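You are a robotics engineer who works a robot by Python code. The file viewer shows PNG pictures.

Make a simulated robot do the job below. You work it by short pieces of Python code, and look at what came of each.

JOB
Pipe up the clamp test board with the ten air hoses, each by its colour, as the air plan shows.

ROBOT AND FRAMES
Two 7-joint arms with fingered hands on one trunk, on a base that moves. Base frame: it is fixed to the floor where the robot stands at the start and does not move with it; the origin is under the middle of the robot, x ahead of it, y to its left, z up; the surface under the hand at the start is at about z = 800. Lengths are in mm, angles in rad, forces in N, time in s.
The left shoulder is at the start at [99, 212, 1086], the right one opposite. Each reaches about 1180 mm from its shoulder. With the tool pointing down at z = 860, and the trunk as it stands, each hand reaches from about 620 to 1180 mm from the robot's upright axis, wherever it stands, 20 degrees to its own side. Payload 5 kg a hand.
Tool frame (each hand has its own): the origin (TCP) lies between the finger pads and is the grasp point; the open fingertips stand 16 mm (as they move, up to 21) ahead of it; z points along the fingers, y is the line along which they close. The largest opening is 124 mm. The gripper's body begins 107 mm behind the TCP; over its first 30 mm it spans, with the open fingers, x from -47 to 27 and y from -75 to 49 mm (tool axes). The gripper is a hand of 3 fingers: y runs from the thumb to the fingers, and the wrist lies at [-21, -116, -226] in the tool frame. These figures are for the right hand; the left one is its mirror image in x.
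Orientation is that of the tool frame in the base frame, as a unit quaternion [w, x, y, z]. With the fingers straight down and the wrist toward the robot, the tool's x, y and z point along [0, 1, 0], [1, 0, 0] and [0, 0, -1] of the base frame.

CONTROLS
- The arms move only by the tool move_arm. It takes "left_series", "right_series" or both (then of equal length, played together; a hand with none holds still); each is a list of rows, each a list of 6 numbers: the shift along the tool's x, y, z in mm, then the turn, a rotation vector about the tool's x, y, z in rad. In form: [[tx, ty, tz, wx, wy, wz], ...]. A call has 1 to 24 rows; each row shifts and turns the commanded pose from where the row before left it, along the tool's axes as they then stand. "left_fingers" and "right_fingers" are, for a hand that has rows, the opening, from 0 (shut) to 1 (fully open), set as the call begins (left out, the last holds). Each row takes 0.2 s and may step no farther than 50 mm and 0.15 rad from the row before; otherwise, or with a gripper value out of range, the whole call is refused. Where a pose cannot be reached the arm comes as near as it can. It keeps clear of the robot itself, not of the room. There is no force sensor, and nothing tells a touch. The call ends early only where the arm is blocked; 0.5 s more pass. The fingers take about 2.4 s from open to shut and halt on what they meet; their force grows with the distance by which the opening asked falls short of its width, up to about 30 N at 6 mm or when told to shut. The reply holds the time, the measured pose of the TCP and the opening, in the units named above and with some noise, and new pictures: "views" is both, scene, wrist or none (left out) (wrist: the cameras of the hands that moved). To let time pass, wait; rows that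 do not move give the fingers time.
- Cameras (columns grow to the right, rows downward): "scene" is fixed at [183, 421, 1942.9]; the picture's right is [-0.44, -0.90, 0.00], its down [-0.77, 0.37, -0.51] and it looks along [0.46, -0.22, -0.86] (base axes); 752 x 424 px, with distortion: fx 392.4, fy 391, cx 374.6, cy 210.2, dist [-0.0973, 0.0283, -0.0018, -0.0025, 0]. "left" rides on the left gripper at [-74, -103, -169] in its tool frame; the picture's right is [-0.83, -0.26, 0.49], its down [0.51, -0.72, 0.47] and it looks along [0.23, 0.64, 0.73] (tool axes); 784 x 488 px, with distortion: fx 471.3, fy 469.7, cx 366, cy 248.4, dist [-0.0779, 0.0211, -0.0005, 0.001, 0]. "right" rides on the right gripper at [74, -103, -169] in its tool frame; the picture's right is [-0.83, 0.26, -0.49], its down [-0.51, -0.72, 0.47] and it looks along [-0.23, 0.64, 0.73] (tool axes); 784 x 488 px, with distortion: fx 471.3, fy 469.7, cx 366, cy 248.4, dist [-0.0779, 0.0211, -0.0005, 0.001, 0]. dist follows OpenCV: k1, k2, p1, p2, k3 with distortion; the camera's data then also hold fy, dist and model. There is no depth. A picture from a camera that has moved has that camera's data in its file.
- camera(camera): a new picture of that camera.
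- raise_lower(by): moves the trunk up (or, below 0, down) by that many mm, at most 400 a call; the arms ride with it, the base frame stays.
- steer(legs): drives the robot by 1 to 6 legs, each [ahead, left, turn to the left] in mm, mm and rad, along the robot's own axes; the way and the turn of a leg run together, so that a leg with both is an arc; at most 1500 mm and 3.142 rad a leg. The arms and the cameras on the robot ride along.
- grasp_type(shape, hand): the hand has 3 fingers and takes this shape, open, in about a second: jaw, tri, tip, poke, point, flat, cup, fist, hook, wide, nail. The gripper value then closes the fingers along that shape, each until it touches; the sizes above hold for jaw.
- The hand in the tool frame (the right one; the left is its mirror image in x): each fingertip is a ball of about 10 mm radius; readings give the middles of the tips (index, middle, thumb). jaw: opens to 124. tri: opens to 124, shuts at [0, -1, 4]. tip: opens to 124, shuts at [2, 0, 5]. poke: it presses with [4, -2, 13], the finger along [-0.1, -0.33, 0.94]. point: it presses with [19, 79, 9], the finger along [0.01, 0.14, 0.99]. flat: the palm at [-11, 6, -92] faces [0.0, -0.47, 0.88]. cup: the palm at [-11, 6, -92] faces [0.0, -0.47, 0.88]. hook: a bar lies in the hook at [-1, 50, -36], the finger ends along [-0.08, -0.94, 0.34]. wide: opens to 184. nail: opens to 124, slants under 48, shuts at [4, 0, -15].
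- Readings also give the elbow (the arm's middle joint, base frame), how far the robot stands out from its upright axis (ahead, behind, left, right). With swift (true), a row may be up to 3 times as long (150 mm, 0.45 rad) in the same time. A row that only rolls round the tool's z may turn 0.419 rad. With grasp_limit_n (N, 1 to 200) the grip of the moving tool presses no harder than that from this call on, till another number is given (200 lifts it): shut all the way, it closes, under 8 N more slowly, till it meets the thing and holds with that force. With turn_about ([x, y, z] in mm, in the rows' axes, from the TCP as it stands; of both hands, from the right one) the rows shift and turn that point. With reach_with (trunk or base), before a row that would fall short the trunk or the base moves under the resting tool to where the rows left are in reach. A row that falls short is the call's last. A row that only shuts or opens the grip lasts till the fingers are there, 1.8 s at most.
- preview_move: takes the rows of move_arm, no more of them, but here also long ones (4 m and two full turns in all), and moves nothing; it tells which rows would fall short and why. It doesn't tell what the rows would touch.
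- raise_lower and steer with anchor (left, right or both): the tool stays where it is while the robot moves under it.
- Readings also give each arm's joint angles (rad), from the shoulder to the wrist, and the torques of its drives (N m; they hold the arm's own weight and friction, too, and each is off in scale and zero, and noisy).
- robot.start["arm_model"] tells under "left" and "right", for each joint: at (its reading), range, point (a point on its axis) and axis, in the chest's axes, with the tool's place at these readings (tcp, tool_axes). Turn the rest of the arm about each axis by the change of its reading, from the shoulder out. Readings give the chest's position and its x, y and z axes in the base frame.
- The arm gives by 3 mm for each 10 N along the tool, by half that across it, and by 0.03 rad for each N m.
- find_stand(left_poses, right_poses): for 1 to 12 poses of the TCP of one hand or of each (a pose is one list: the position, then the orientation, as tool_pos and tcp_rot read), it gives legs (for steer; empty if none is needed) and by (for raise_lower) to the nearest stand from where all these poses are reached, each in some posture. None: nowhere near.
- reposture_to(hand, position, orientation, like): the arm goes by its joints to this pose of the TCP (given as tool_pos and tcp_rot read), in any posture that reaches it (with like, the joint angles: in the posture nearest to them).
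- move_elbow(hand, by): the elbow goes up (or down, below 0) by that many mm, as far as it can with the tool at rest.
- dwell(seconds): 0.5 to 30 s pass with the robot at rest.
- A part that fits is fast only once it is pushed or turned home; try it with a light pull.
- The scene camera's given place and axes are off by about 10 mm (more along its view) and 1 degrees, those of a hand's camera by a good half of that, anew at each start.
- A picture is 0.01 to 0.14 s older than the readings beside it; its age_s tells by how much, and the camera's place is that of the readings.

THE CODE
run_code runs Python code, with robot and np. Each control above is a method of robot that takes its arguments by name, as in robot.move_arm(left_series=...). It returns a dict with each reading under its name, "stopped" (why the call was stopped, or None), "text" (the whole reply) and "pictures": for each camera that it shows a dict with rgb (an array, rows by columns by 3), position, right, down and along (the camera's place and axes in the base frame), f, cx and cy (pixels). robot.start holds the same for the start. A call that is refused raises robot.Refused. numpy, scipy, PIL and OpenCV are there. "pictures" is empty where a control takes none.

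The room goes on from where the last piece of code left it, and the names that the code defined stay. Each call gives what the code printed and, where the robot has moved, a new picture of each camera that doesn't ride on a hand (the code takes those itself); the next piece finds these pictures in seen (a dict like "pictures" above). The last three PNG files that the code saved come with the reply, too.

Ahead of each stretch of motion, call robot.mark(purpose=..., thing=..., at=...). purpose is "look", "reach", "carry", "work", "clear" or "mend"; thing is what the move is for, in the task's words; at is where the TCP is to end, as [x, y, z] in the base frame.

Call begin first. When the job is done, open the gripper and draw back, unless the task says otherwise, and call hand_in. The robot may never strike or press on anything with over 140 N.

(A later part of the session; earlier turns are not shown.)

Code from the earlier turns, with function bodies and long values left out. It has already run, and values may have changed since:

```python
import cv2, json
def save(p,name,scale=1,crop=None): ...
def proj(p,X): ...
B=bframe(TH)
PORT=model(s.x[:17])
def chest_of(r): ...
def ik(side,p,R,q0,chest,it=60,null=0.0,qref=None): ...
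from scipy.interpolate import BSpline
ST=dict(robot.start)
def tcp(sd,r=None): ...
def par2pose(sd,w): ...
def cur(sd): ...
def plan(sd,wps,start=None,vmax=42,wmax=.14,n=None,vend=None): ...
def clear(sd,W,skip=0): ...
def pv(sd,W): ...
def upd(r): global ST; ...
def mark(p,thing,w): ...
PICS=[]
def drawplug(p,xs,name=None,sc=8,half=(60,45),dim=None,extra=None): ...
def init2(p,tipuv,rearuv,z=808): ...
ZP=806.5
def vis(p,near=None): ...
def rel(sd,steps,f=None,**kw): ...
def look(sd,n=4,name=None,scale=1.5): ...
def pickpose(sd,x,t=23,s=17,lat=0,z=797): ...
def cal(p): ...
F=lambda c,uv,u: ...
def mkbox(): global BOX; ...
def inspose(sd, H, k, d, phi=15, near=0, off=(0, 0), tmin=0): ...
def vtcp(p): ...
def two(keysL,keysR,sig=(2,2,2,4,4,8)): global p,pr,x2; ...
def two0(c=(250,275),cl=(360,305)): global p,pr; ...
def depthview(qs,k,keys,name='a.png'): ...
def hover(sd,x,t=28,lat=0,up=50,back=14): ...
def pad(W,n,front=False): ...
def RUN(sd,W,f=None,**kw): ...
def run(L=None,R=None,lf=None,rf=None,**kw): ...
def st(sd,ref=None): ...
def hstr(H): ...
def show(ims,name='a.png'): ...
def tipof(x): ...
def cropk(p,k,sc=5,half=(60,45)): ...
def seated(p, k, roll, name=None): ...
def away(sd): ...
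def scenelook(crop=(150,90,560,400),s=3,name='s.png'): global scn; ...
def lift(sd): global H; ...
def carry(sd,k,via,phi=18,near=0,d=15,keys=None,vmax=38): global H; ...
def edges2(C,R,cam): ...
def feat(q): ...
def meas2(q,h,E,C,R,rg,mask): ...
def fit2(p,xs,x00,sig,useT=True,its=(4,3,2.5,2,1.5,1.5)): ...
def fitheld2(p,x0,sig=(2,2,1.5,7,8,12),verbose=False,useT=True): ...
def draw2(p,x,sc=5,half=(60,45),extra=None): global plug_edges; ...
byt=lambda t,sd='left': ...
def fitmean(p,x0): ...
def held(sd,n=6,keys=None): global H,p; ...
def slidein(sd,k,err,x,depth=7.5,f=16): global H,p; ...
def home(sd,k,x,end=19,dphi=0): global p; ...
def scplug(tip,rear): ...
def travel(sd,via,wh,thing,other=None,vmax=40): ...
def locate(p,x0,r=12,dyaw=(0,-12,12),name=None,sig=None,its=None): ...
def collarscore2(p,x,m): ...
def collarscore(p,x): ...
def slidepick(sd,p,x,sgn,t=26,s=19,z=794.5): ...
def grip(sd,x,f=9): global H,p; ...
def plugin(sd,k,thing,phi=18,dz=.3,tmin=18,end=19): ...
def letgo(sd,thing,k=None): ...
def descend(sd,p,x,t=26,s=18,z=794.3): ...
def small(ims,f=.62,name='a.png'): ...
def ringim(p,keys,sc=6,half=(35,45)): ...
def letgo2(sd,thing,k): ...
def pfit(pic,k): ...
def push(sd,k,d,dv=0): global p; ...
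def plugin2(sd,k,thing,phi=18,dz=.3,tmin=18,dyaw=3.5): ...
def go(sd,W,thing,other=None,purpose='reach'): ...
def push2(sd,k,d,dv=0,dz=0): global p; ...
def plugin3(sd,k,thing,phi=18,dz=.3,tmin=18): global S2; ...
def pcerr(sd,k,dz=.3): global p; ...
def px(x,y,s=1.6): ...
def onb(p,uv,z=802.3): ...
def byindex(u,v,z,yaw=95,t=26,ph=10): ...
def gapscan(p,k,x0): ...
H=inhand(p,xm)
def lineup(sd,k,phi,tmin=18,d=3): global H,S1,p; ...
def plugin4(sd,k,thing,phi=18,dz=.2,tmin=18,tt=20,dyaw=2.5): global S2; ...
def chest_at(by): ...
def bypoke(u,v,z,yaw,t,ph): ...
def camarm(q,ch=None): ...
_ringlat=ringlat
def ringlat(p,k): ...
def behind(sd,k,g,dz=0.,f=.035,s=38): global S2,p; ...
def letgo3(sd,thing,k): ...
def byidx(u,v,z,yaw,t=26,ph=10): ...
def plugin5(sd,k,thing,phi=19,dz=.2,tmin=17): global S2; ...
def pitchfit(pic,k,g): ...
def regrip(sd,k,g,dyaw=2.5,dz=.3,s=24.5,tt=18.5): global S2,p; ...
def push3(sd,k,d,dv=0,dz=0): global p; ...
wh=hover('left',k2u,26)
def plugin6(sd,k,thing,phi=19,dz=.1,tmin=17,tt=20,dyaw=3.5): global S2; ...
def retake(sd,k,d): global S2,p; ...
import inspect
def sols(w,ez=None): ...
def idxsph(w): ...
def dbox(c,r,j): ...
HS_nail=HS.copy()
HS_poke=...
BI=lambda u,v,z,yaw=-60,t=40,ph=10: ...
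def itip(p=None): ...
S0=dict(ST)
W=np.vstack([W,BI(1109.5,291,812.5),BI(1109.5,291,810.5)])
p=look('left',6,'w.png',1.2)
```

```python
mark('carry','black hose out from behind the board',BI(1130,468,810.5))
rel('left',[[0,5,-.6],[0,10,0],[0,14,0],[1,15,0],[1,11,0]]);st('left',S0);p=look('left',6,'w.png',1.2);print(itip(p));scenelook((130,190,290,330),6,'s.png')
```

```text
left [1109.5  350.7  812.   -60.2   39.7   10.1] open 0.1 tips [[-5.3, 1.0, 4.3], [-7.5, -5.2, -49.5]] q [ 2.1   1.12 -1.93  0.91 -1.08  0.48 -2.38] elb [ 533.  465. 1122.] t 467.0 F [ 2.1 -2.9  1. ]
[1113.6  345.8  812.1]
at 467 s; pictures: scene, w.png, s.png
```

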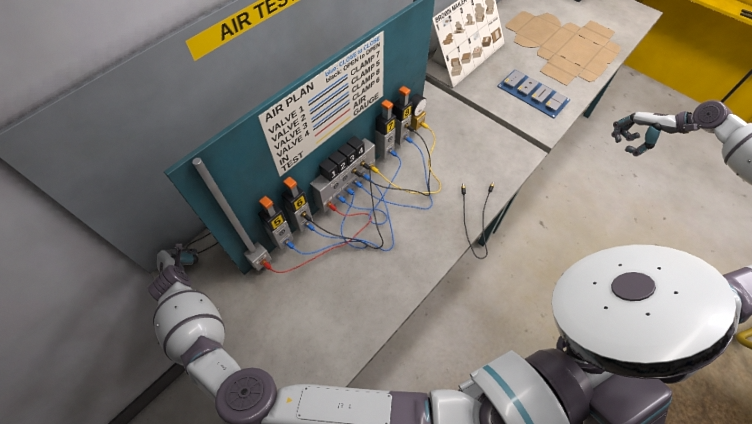

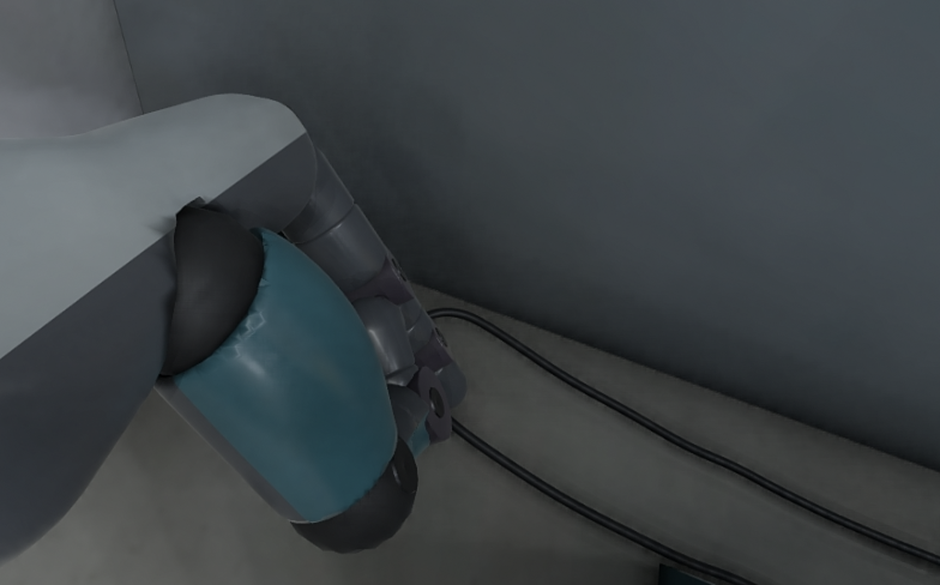

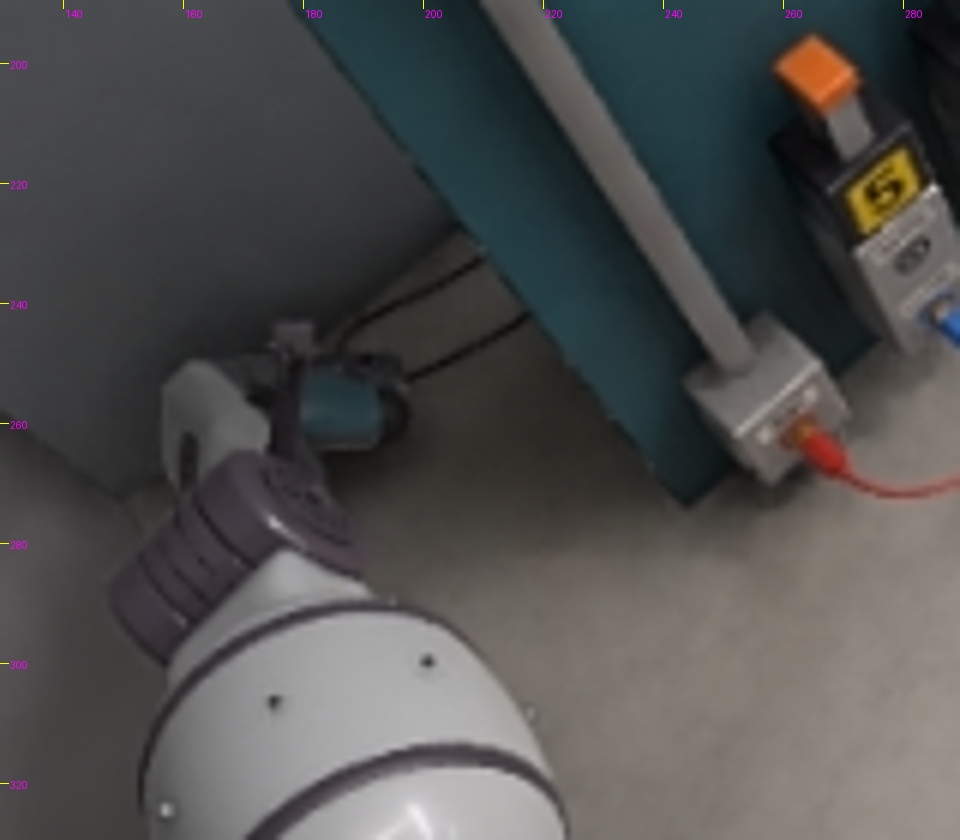

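```python
def dragW(pts,z=810,vmax=24):
    # pts: rows of u,v,yaw,t,ph for the index tip; constant tip height
    C=np.array(pts,float);k=min(2,len(C)-1);kn=np.r_[[0]*k,np.linspace(0,1,len(C)-k+1),[1]*k]
    P=BSpline(kn,C,k)(np.linspace(0,1,300));ds=np.linalg.norm(np.diff(P[:,:2],axis=0),axis=1);s=np.r_[0,np.cumsum(ds)]
    v=np.minimum(vmax,np.minimum(np.sqrt(8**2+2*5*s[1:]),np.sqrt(8**2+2*5*(s[-1]-s[1:]))));Tt=np.r_[0,np.cumsum(ds/v+1e-9)];N=int(np.ceil(Tt[-1]))
    P=np.array([np.interp(np.linspace(0,Tt[-1],N+1),Tt,P[:,j]) for j in range(5)]).T
    return np.array([byidx(a[0],a[1],z,*a[2:]) for a in P])
W=dragW([[1111.5,346,-60,40,10],[1122,410,-50,40,10],[1122,466,-42,40,10],[1095,468,-42,40,10]])
print(len(W),clear('left',W,1),pv('left',W).split('\n')[0])
q=np.array(ST['left_joint angles'])
for w_ in W[::2]:
    q,e,pts=ik('left',*par2pose('left',w_),q,chest_of(ST),null=.1);print(w_.round(),q.round(2),round(e,3),camarm(q))
```

```text
9 (np.float64(9.0), 'row', 0, 'sph', 4, 'box', 0) every row is in reach
[1108.  350.  810.  -60.   40.   10.] [ 2.1   1.13 -1.93  0.92 -1.08  0.47 -2.37] 0.0 (-64, 91)
[1112.  375.  810.  -56.   40.   10.] [ 2.12  1.13 -1.97  0.9  -1.12  0.46 -2.28] 0.0 (-67, 89)
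[1117.  418.  810.  -49.   40.   10.] [ 2.14  1.14 -2.03  0.87 -1.18  0.44 -2.15] 0.0 (-72, 85)
[1113.  460.  810.  -43.   40.   10.] [ 2.18  1.16 -2.09  0.87 -1.27  0.42 -1.98] 0.0 (-76, 81)
[1091.  471.  810.  -42.   40.   10.] [ 2.22  1.23 -2.13  0.98 -1.41  0.41 -1.84] 0.0 (-79, 79)
at 467 s; pictures: scene
```

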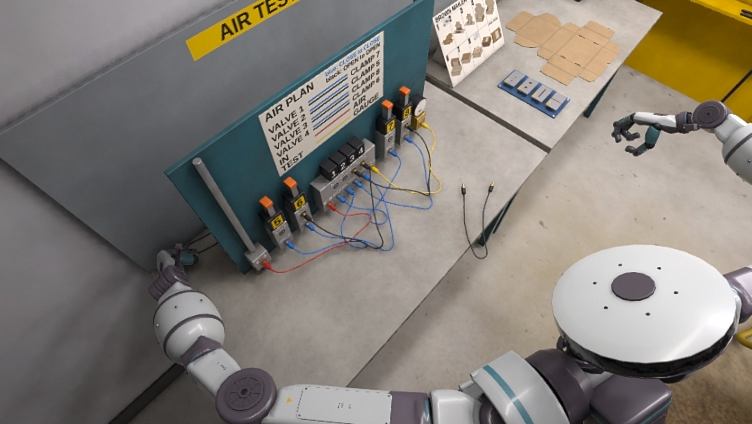

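```python
RUN('left',W);st('left',S0);p=look('left',6,'w.png',1.2);print(itip(p));scenelook((110,190,290,350),5,'s.png')
```

```text
left [1094.5  470.4  812.4  -42.3   40.1    9.7] open 0.1 tips [[-5.3, 1.0, 4.3], [-7.9, -4.2, -49.6]] q [ 2.26  1.22 -2.18  0.97 -1.37  0.39 -1.86] elb [ 500.  502. 1146.] t 469.0 F [-12.8  -4.5  14.8]
[1099.5  466.5  812.2]
at 469 s; pictures: scene, w.png, s.png
```

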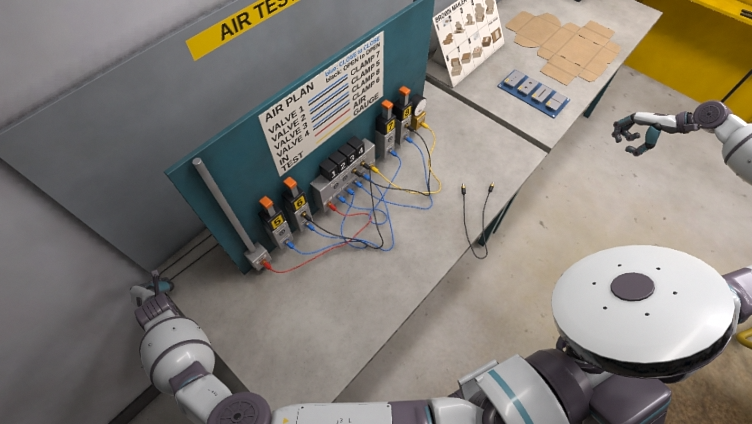

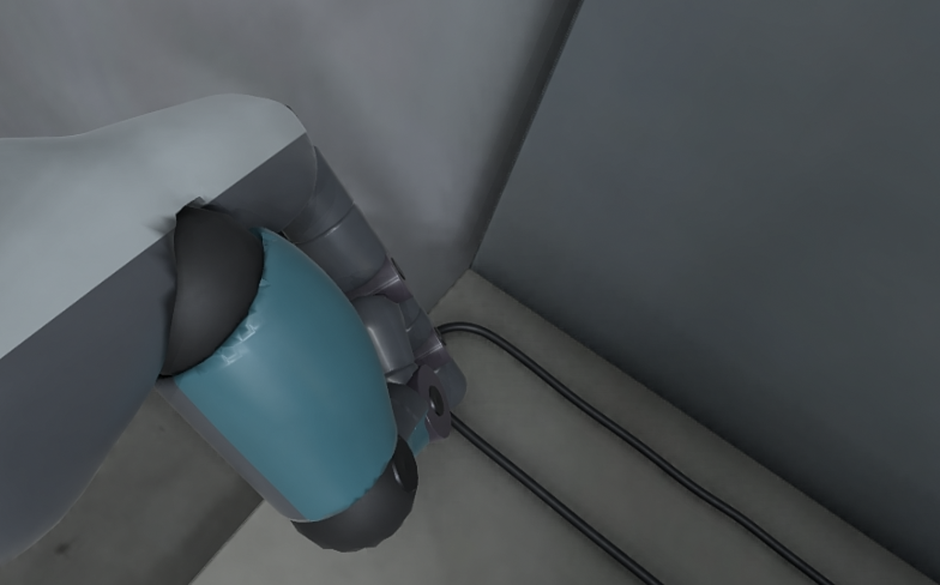

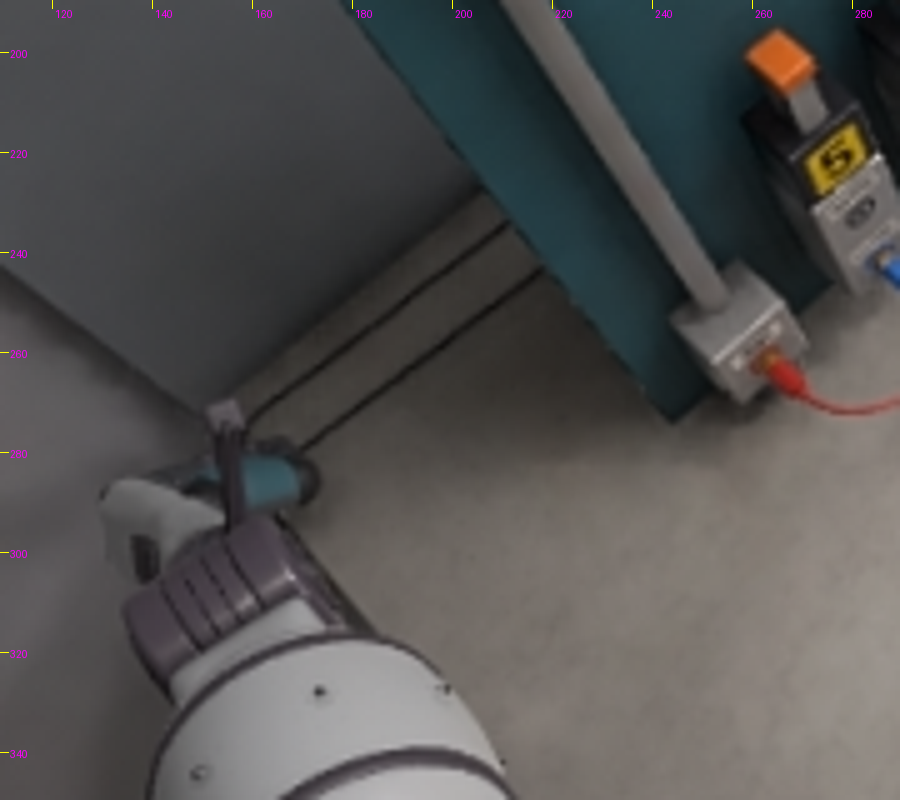

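```python
W=dragW([[1095,468,-42,40,10],[820,468,-45,40,10]],vmax=28)
print(len(W),clear('left',W,1),pv('left',W).split('\n')[0])
mark('carry','black hose out from behind the board',BI(580,466,810.5))
RUN('left',W);st('left',S0);p=look('left',6,'w.png',1.2);print(itip(p));scenelook((110,190,330,400),4,'s.png')
```

```text
14 (np.float64(22.8), 'row', 1, 'sph', 4, 'box', 0) every row is in reach
left [819.2 472.  812.1 -44.7  39.9   9.7] open 0.1 tips [[-5.0, -0.7, 2.4], [-7.9, -4.2, -49.6]] q [ 2.31  1.87 -2.01  1.82 -2.12  0.59 -1.44] elb [ 231.  638. 1108.] t 472.0 F [5.9 4.2 4.7]
[822.2 467.9 813.1]
at 472 s; pictures: scene, w.png, s.png
```

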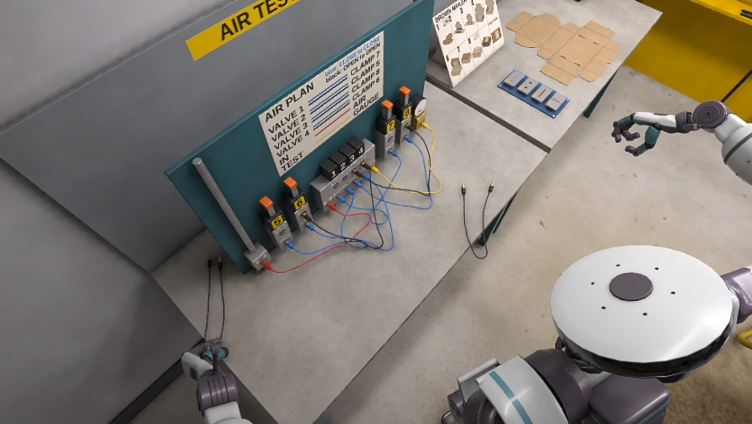

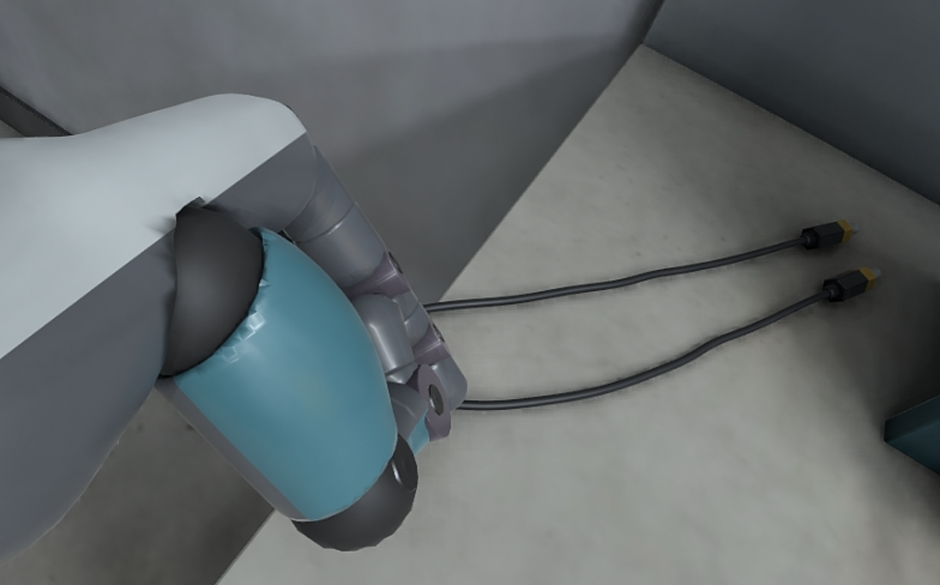

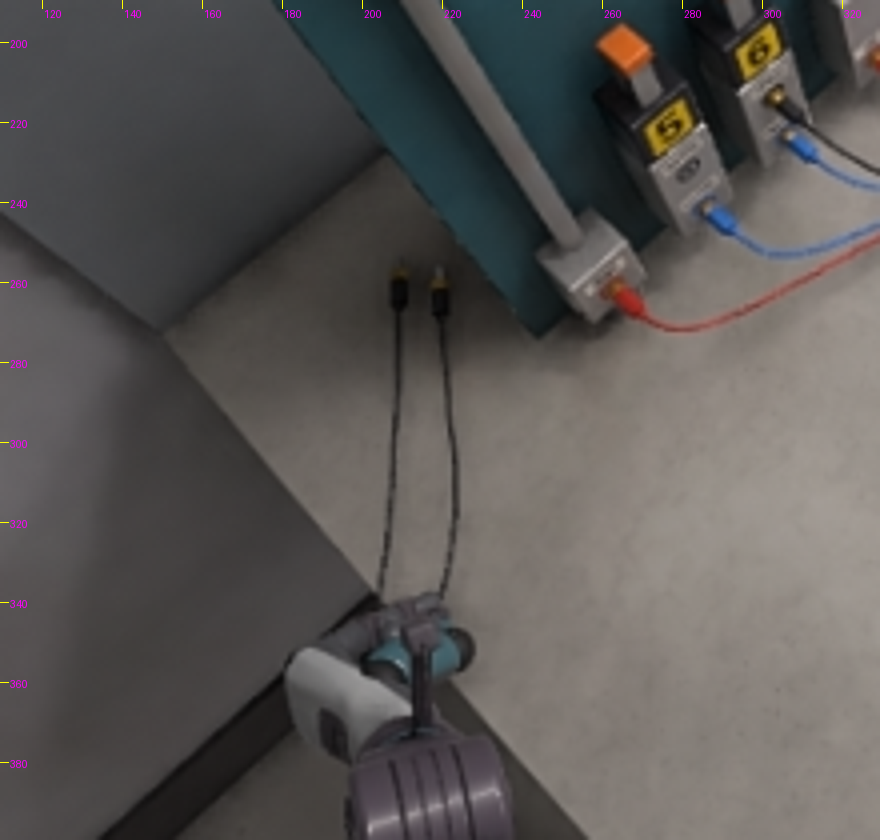

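```python
for n,xy,z in [('o0',(430,306),802.3),('o1',(560,291),802.3),('o2',(700,264),802.3),('otail',(803,240),805),('otip',(856,229),805),('n0',(465,405),802.3),('n1',(570,395),802.3),('n2',(700,350),802.3),('ntail',(826,293),805),('ntip',(880,272),805)]:
    print(n,onb(p,px(*xy,1.2),z))
print(ST['left_fingertips'])
```

```text
o0 [857.2 492.5 802.3]
o1 [903.1 448.8 802.3]
o2 [970.2 393.9 802.3]
otail [1032.   344.9  805. ]
otip [1070.8  314.   805. ]
n0 [826.7 457.1 802.3]
n1 [857.1 423.1 802.3]
n2 [917.2 379.3 802.3]
ntail [999.7 326.2 805. ]
ntip [1043.3  296.2  805. ]
[[-5.0, -0.7, 2.4], [12.5, -4.3, -56.0], [-7.9, -4.2, -49.6]]
at 472 s; pictures: none, as the robot has not moved
```

```python
W=dragW([[820,468,-45,40,10],[720,458,-52,38,8],[615,452,-58,35,6]],vmax=28)
print(len(W),clear('left',W,1),pv('left',W).split('\n')[0])
q=np.array(ST['left_joint angles'])
for w_ in W[::2]:
    q,e,pts=ik('left',*par2pose('left',w_),q,chest_of(ST),null=.1);print(w_.round(),q.round(2),round(e,3),camarm(q),(B.T@pts[3]).round())
```

```text
12 (np.float64(16.8), 'row', 11, 'sph', 4, 'box', 0) every row is in reach
[816. 471. 810. -45.  40.  10.] [ 2.31  1.87 -2.01  1.83 -2.12  0.59 -1.44] 0.0 (-95, 59) [ 230.  637. 1109.]
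[792. 469. 810. -47.  40.  10.] [ 2.3   1.92 -2.    1.87 -2.11  0.59 -1.48] 0.0 (-94, 60) [ 208.  640. 1107.]
[751. 465. 810. -49.  39.   9.] [ 2.27  2.   -1.98  1.95 -2.1   0.58 -1.56] 0.0 (-93, 62) [ 170.  642. 1107.]
[700. 461. 811. -53.  37.   8.] [ 2.23  2.1  -1.95  2.04 -2.08  0.56 -1.66] 0.0 (-90, 66) [ 123.  642. 1113.]
[652. 458. 811. -56.  36.   7.] [ 2.17  2.18 -1.93  2.12 -2.06  0.53 -1.75] 0.0 (-86, 71) [  81.  637. 1126.]
[621. 456. 811. -57.  35.   6.] [ 2.11  2.24 -1.91  2.17 -2.04  0.5  -1.81] 0.0 (-82, 75) [  55.  632. 1141.]
at 472 s; pictures: scene
```

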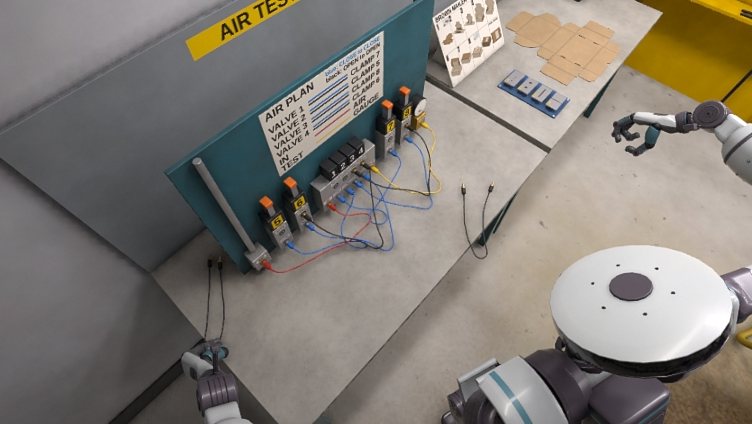

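```python
RUN('left',W);st('left',S0);p=look('left',6,'w.png',1.2);print(itip(p));scenelook((150,230,370,424),4,'s.png')
```

```text
left [614.6 457.1 815.3 -58.   35.1   5.7] open 0.1 tips [[-4.2, 1.8, 4.1], [-7.5, -4.5, -50.0]] q [ 2.13  2.26 -1.92  2.18 -2.04  0.5  -1.84] elb [  45.  632. 1138.] t 474.8 F [ 36.1   1.4 -11.3]
[619.  452.8 814. ]
at 475 s; pictures: scene, w.png, s.png
```

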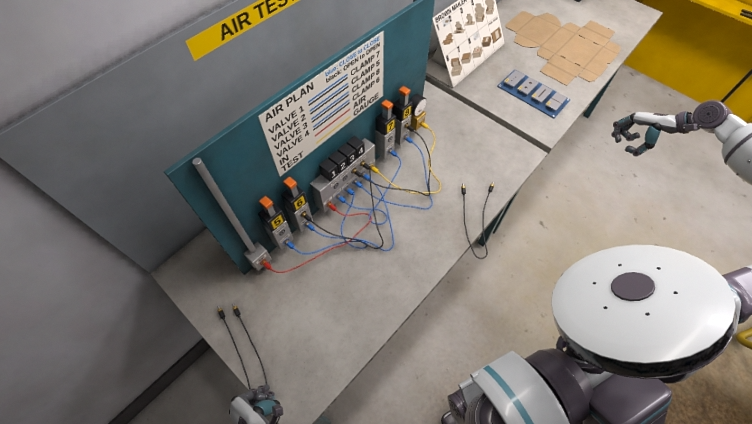

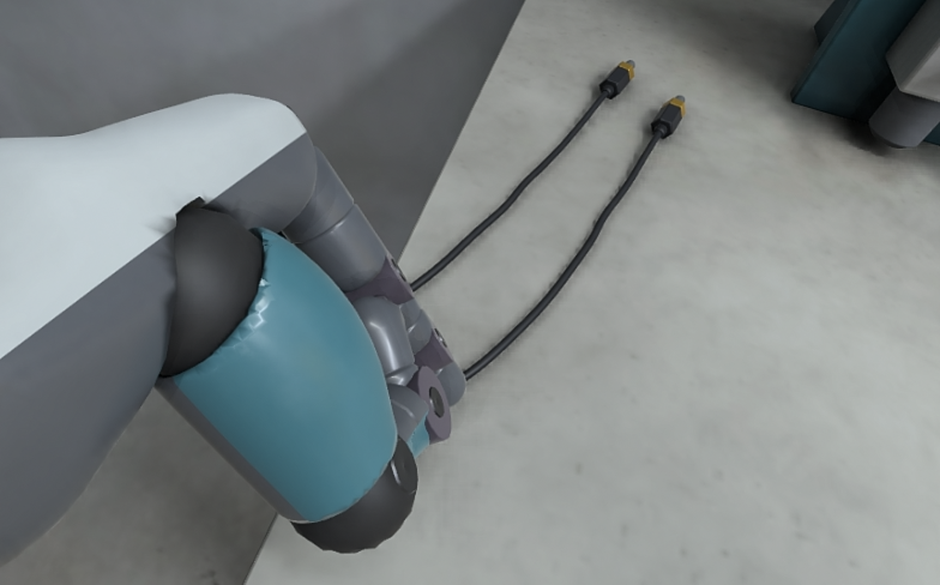

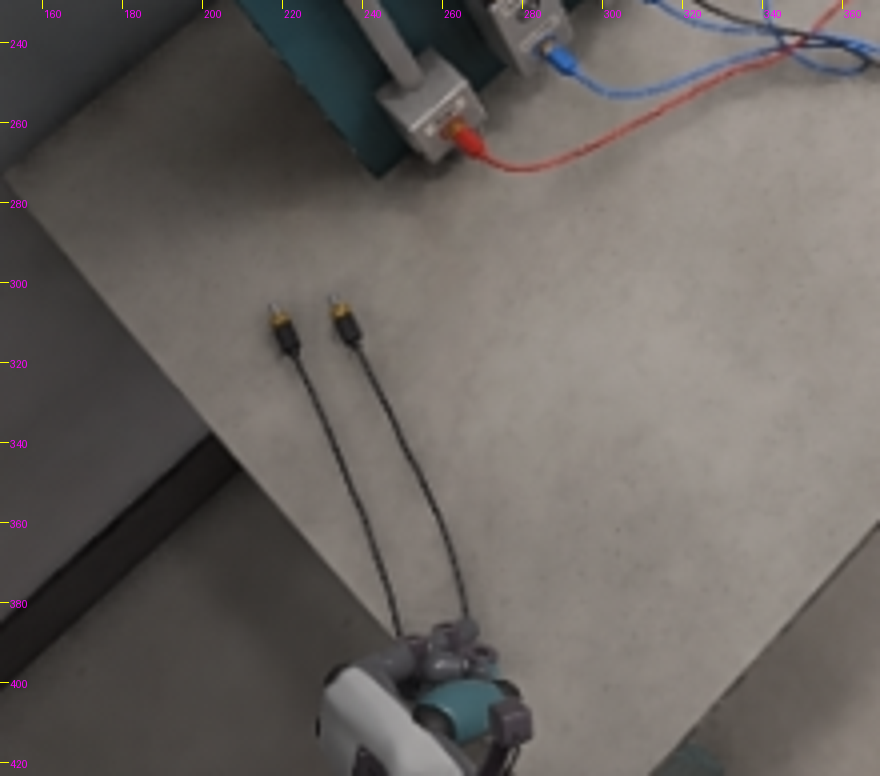

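```python
xa=init2(p,px(683,98,1.2),px(662,132,1.2),ZP);xb=init2(p,px(633,62,1.2),px(608,93,1.2),ZP);print(xa.round(1),xb.round(1))
xa=locate(p,xa,6);xb=locate(p,xb,6)
HS=HS_nail
wh=hover('left',xa,26);print(wh.round(),clear('left',[wh,pickpose('left',xa,26,lat=-20)],4));print(sols(wh))
show([drawplug(p,[xa,xb],sc=6,half=(70,45))])
```

```text
[869.2 367.8 805.4 -14.5   0.    0. ] [897.6 404.8 805.4 -14.5   0.    0. ]
plug [863.6 370.  805.4 -15.3  -0.    0.9] (0.37, 47, 73) collar 0.38
plug [892.1 406.8 805.4 -14.5   0.2  -0.7] (0.51, 47, 73) collar 0.5
Traceback (most recent call last):
  File "code246", line 2, in <module>
    xa=locate(p,xa,6);xb=locate(p,xb,6)
                         ~~~~~~^^^^^^^^
  File "code79", line 12, in locate
    if ql[0]>.5: show([drawplug(p,[x],sc=5,half=(70,45))]);raise RuntimeError('poor fit')
                                                           ^^^^^^^^^^^^^^^^^^^^^^^^^^^^^^
RuntimeError: poor fit
at 475 s; pictures: a.png
```

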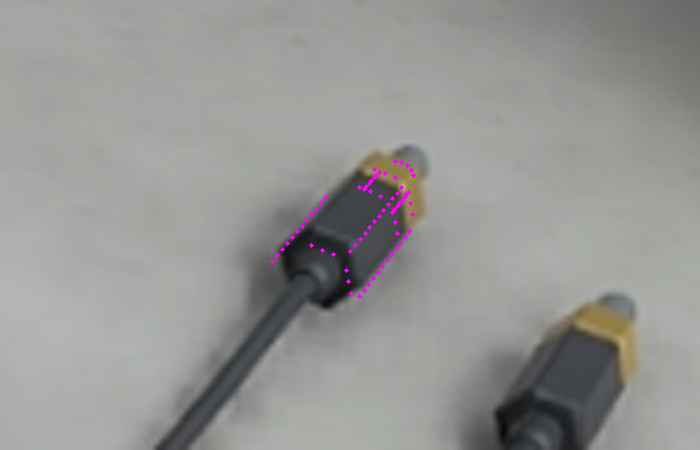

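```python
HS=HS_nail;xa=np.array([867,369,ZP,-15,0,0]);wh=hover('left',xa,26);print(wh.round(),clear('left',[wh,pickpose('left',xa,26)],4));print(sols(wh))
mark('reach','black hose plug',pickpose('left',xa,26))
w=cur('left');W=plan('left',[w+[0,0,25,0,0,0],[640,445,868,-52,34,5]],vmax=30);RUN('left',W)
r=upd(robot.grasp_type(shape='nail',hand='left'))
W=plan('left',[[760,410,880,-30,28,2],wh+[0,0,15,0,0,0],wh],vmax=30,wmax=.12);print(len(W),clear('left',W,0),pv('left',W).split('\n')[0])
RUN('left',W,.19);st('left');p=look('left',6,'w.png',1.2)
x=locate(p,xa,12);x2=locate(p,[895,406,ZP,-14.5,0,0],10);show([drawplug(p,[x,x2],sc=5,half=(90,70))])
```

```text
[841. 377. 844. -15.  26.   0.] (np.float64(8.4), 'row', 1, 'sph', 5, 'box', 0)
sg1 m0.53 q[ 0.14  1.84  0.02  1.99 -2.33  1.26 -0.5 ] elb[ 409.  562. 1244.] ez 941..1244 cam(-85, 72)
   sg-1 m0.53 q[ 1.43  1.53 -1.07  1.99  0.69 -1.46  2.41] elb[ 378.  591. 1125.] ez 941..1244 cam(-92, 64)
10 (np.float64(49.2), 'row', 9, 'sph', 1, 'box', 0) every row is in reach
left [840.6 377.4 842.6 -14.8  25.8   0.1] open 24.0 tips [[-5.0, 20.6, -15.0], [-2.9, -22.2, -17.2]] q [ 2.2   1.54 -1.85  1.99 -2.44  1.45 -0.71] elb [ 381.  591. 1135.] t 479.2
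plug [868.2 370.2 805.4 -11.3   0.   -0.6] (0.45, 37, 73) collar 0.87
plug [896.8 406.4 805.4 -14.    0.1  -0.8] (0.27, 59, 73) collar 0.73
at 479 s; pictures: scene, w.png, a.png
```

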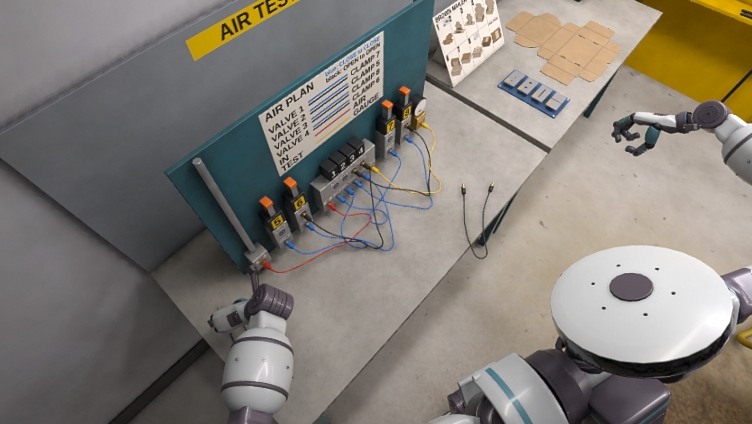

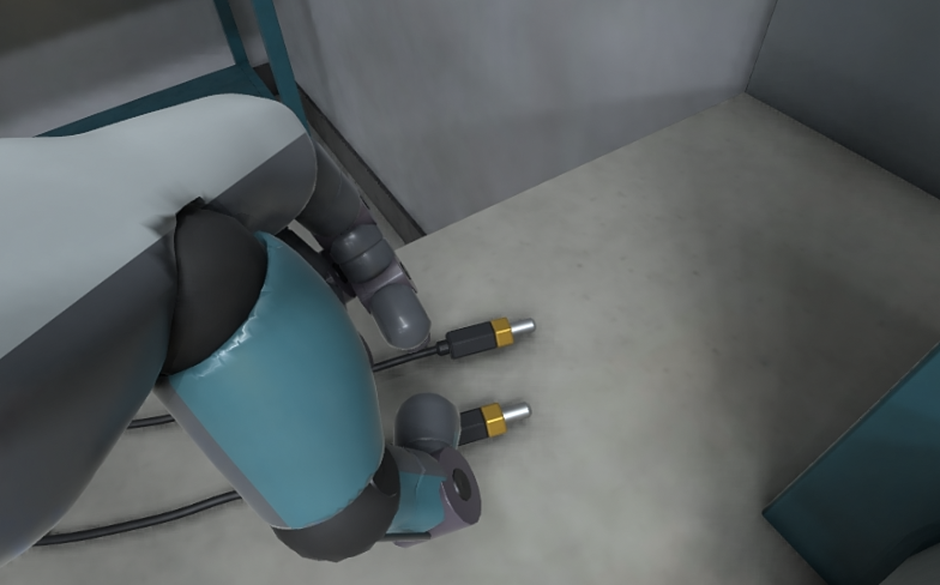

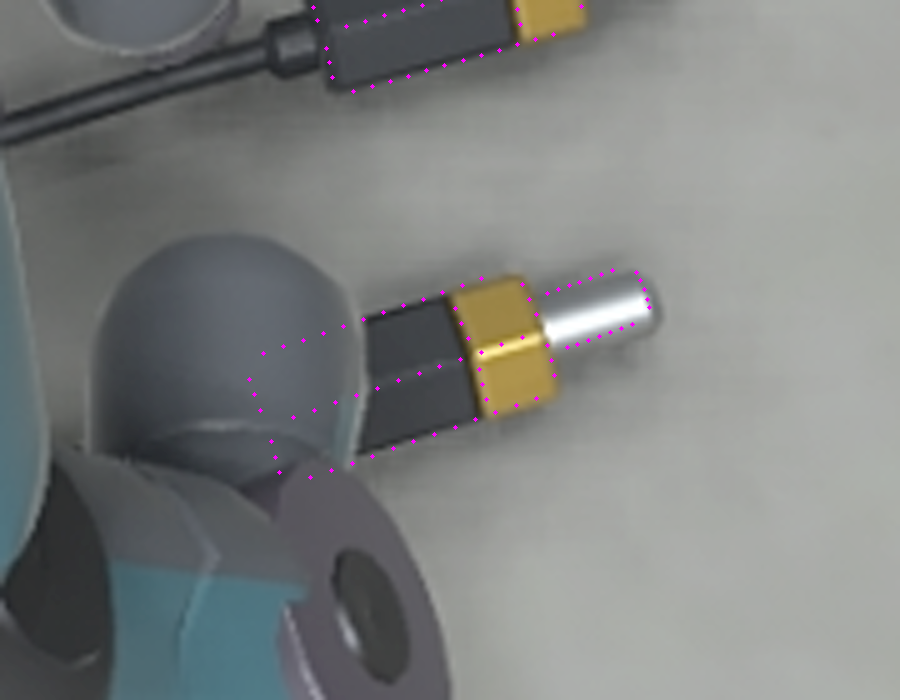

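```python
x[3]=-12.3
wp=descend('left',p,x);q=look('left',4);print(vis(q).round(1),wp.round(1));x1=locate(q,x,4,(0,-5,5));show([drawplug(q,[x1,x2],sc=5,half=(80,60))])
```

```text
left [854.3 373.1 796.9 -12.4  26.1  -0.2] open 23.6 tips [[-4.4, 21.9, -13.6], [-2.9, -22.2, -17.2]] q [ 2.18  1.47 -1.95  1.92 -2.47  1.41 -0.6 ] elb [ 410.  573. 1132.] t 480.3 F [-0.5  0.2  1.9]
[854.2 373.8 796.2 -12.5  26.1  -0.3] [854.2 374.1 794.3 -12.3  26.    0. ]
plug [867.9 370.4 805.4 -13.8   0.   -1.8] (0.41, 48, 73) collar 0.94
at 480 s; pictures: scene, a.png
```

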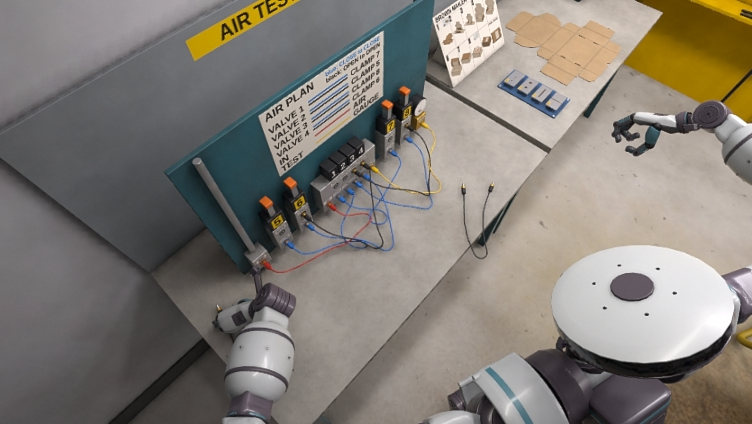

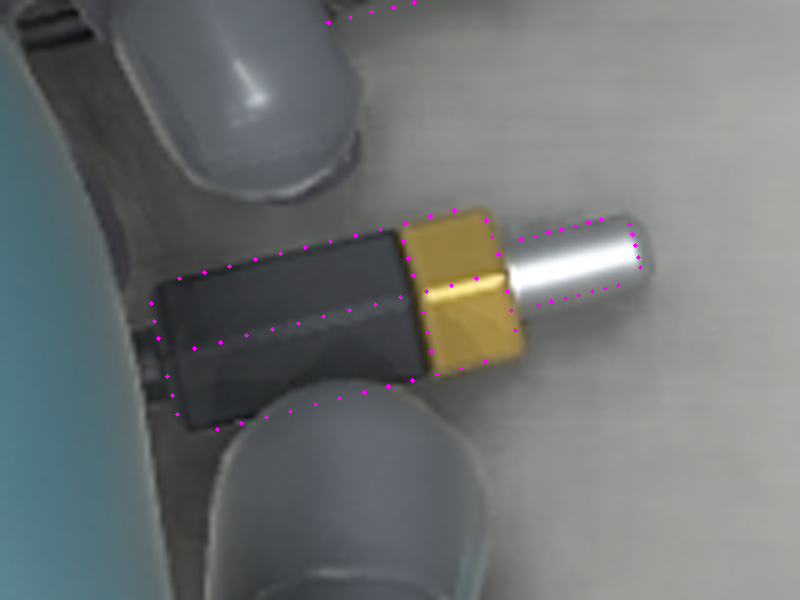

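```python
i0=grip('left',x1);mark('carry','black hose plug to clamp 5 OPEN',inspose('left',H,'O5',15,19,tmin=18));i1=lift('left');show([cv2.resize(i0,(600,450)),cv2.resize(i1,(600,450))])
```

```text
left [854.2 373.1 797.  -12.5  26.1  -0.2] open 4.7 tips [[-6.0, 10.7, -13.4], [-2.9, -16.1, -16.5]] q [ 2.18  1.47 -1.95  1.92 -2.47  1.41 -0.6 ] elb [ 410.  573. 1132.] t 482.5
gripped [868.  370.9 805.5 -12.4  -0.1  12.7] (0.35, 35, 73) H [-16.9   0.1  -1.4] t 26.2 yaw 0.1
left [853.8 374.6 820.8 -12.2  26.1  -0.1] open 3.9 tips [[-6.0, 10.7, -13.4], [-3.4, -15.5, -16.1]] q [ 2.2   1.48 -1.91  1.93 -2.45  1.44 -0.63] elb [ 405.  579. 1137.] t 483.6
held [868.2 368.7 831.9 -17.7   5.6   7.7] z/pitch 832.3/8.0, 831.4/3.2 sc 0.61 d [13.  15.7] H [-18.1  -3.   -4. ] t 20.4 yaw -5.5
at 484 s; pictures: scene, a.png
```

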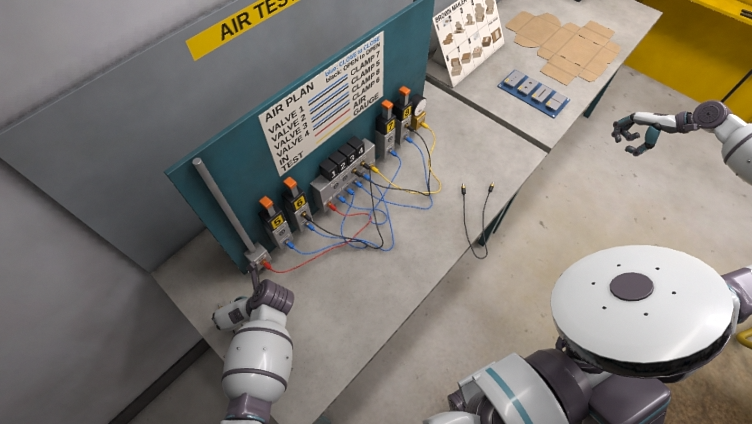

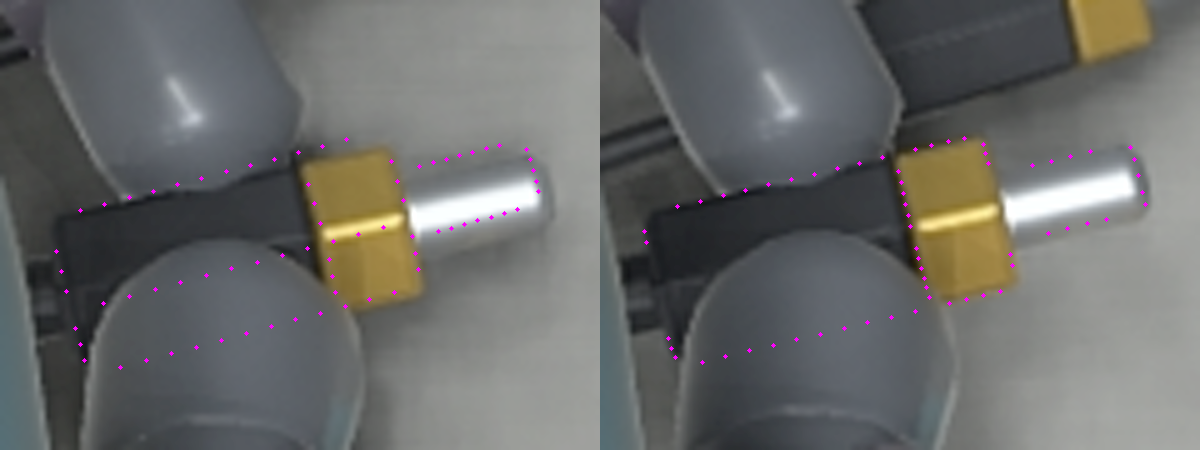

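```python
x,im=carry('left','O5',[[815,350,900,-8,23,6],[790,220,945,0,21,14]],19,near=0,vmax=34);show([im])
```

```text
13 (np.float64(38.0), 'row', 10, 'sph', 9, 'box', 8) 751 every row is in reach
left [841.8 124.9 923.3   5.8  18.5  18.7] open 3.8 tips [[-6.0, 10.7, -13.4], [-3.4, -15.5, -16.1]] q [ 2.28  1.11 -1.73  1.88 -1.88  1.75 -0.2 ] elb [ 537.  458. 1178.] t 486.4
held [856.8 127.1 934.3  -0.4   2.5 -21.8] z/pitch 934.4/4.0, 934.2/0.9 sc 0.76 d [13.4 15.7] H [-18.2  -3.5  -4.2] t 18.1 yaw -6.7
tip [869.  127.  934.8] port [883.5 128.  934.2]
at 486 s; pictures: scene, a.png
```

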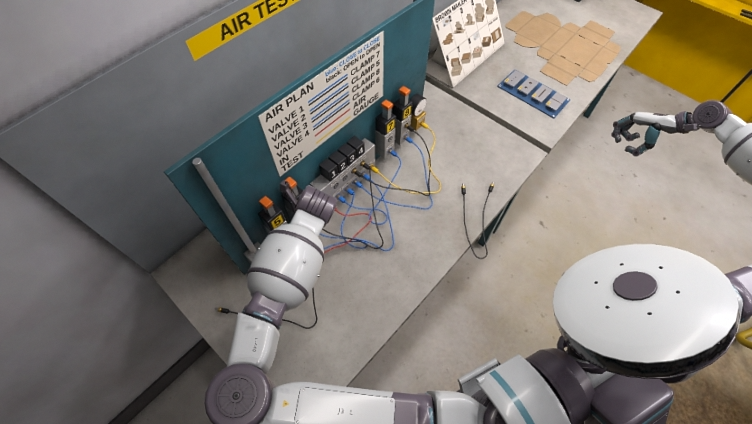

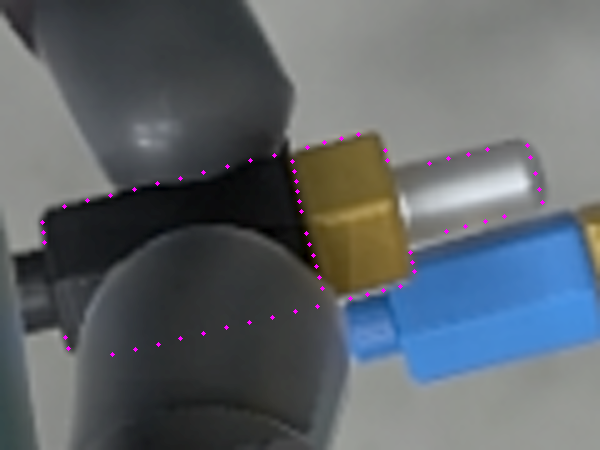

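```python
plugin6('left','O5','black hose plug into clamp 5 OPEN',19,tmin=17,tt=20)
```

```text
clear (np.float64(10.3), 'row', 0, 'sph', 3, 'box', 8)
left [851.2 126.6 924.3   6.9  16.   18.9] open 3.8 tips [[-6.0, 10.7, -13.4], [-3.4, -15.5, -16.1]] q [ 2.28  1.09 -1.72  1.82 -1.85  1.76 -0.24] elb [ 545.  453. 1176.] t 487.3
ring [0.  1.3 0.3] 0.13 22.75 tip [879.1 128.  933.7] pred [879.3 128.2 933.8] to go [4.4 1.3 0.9] 0.74
left [862.3 128.8 924.9   6.9  16.   18.9] open 2.4 tips [[-6.4, 11.1, -13.3], [-1.2, -14.6, -15.7]] q [ 2.28  1.08 -1.72  1.79 -1.85  1.75 -0.26] elb [ 544.  451. 1178.] t 488.6 F [-7.5 -1.8 -2. ]
gap 12.5 0.99 slip -6.8
Traceback (most recent call last):
  File "code251", line 1, in <module>
    plugin6('left','O5','black hose plug into clamp 5 OPEN',19,tmin=17,tt=20)
    ~~~~~~~^^^^^^^^^^^^^^^^^^^^^^^^^^^^^^^^^^^^^^^^^^^^^^^^^^^^^^^^^^^^^^^^^^
  File "code213", line 7, in plugin6
    if g>8.5: show([i0,i1]);raise RuntimeError('not entered')
                            ^^^^^^^^^^^^^^^^^^^^^^^^^^^^^^^^^
RuntimeError: not entered
at 489 s; pictures: scene, a.png
```

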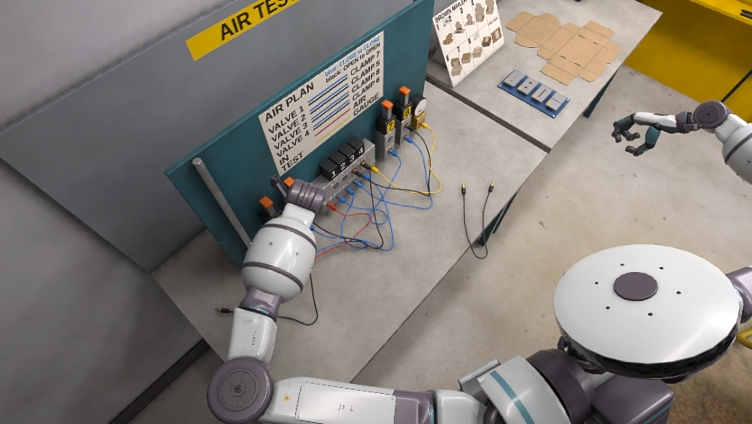

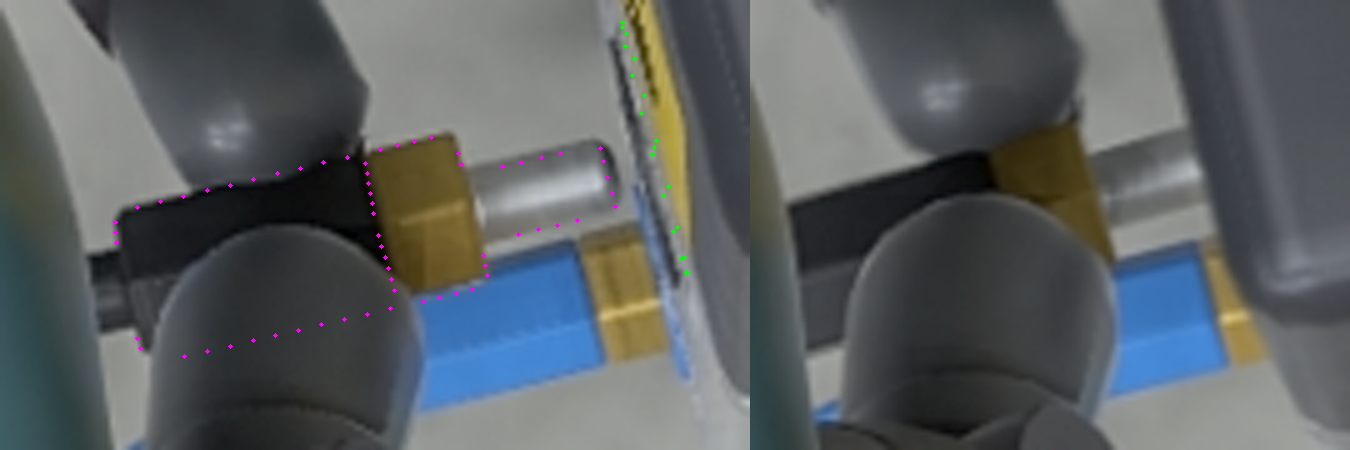

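```python
pl=PICS[-2];pn=PICS[-1]
c=proj(cal(pl),PORT['O5'])[0].astype(int);print(c)
def cr(q,c,half,sc):
    im=cv2.resize(np.ascontiguousarray(q['rgb'][c[1]-half[1]:c[1]+half[1],c[0]-half[0]:c[0]+half[0]]),None,fx=sc,fy=sc,interpolation=cv2.INTER_CUBIC);return (255*(im/255.)**.7).astype(np.uint8)
def ringdraw(q,k,half=(28,36),sc=12,off=(0,0,0),dc=(-8,0)):
    c=proj(cal(q),PORT[k])[0].astype(int)+dc;im=cr(q,c,half,sc).copy();a=np.radians(np.arange(0,360,15))
    for r_,col in((11,(0,255,0)),(3.3,(255,0,0))):
        for uv in proj(cal(q),PORT[k]+B@np.array(off,float)+r_*(np.outer(np.cos(a),B[:,1])+np.outer(np.sin(a),B[:,2]))):
            cv2.circle(im,tuple(((uv-c+half+.5)*sc).astype(int).tolist()),1,col,-1)
    return im
pc_=PICS[-3]
print([q['st']['time'] for q in PICS[-4:]])
show([ringdraw(pc_,'O5'),ringdraw(pl,'O5')]);save(pn,'w.png',1.4)
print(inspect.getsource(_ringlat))
```

```text
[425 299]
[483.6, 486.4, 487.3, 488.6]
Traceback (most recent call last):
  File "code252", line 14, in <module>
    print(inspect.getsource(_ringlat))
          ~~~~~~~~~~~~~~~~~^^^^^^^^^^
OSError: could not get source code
at 489 s; pictures: a.png, w.png
```

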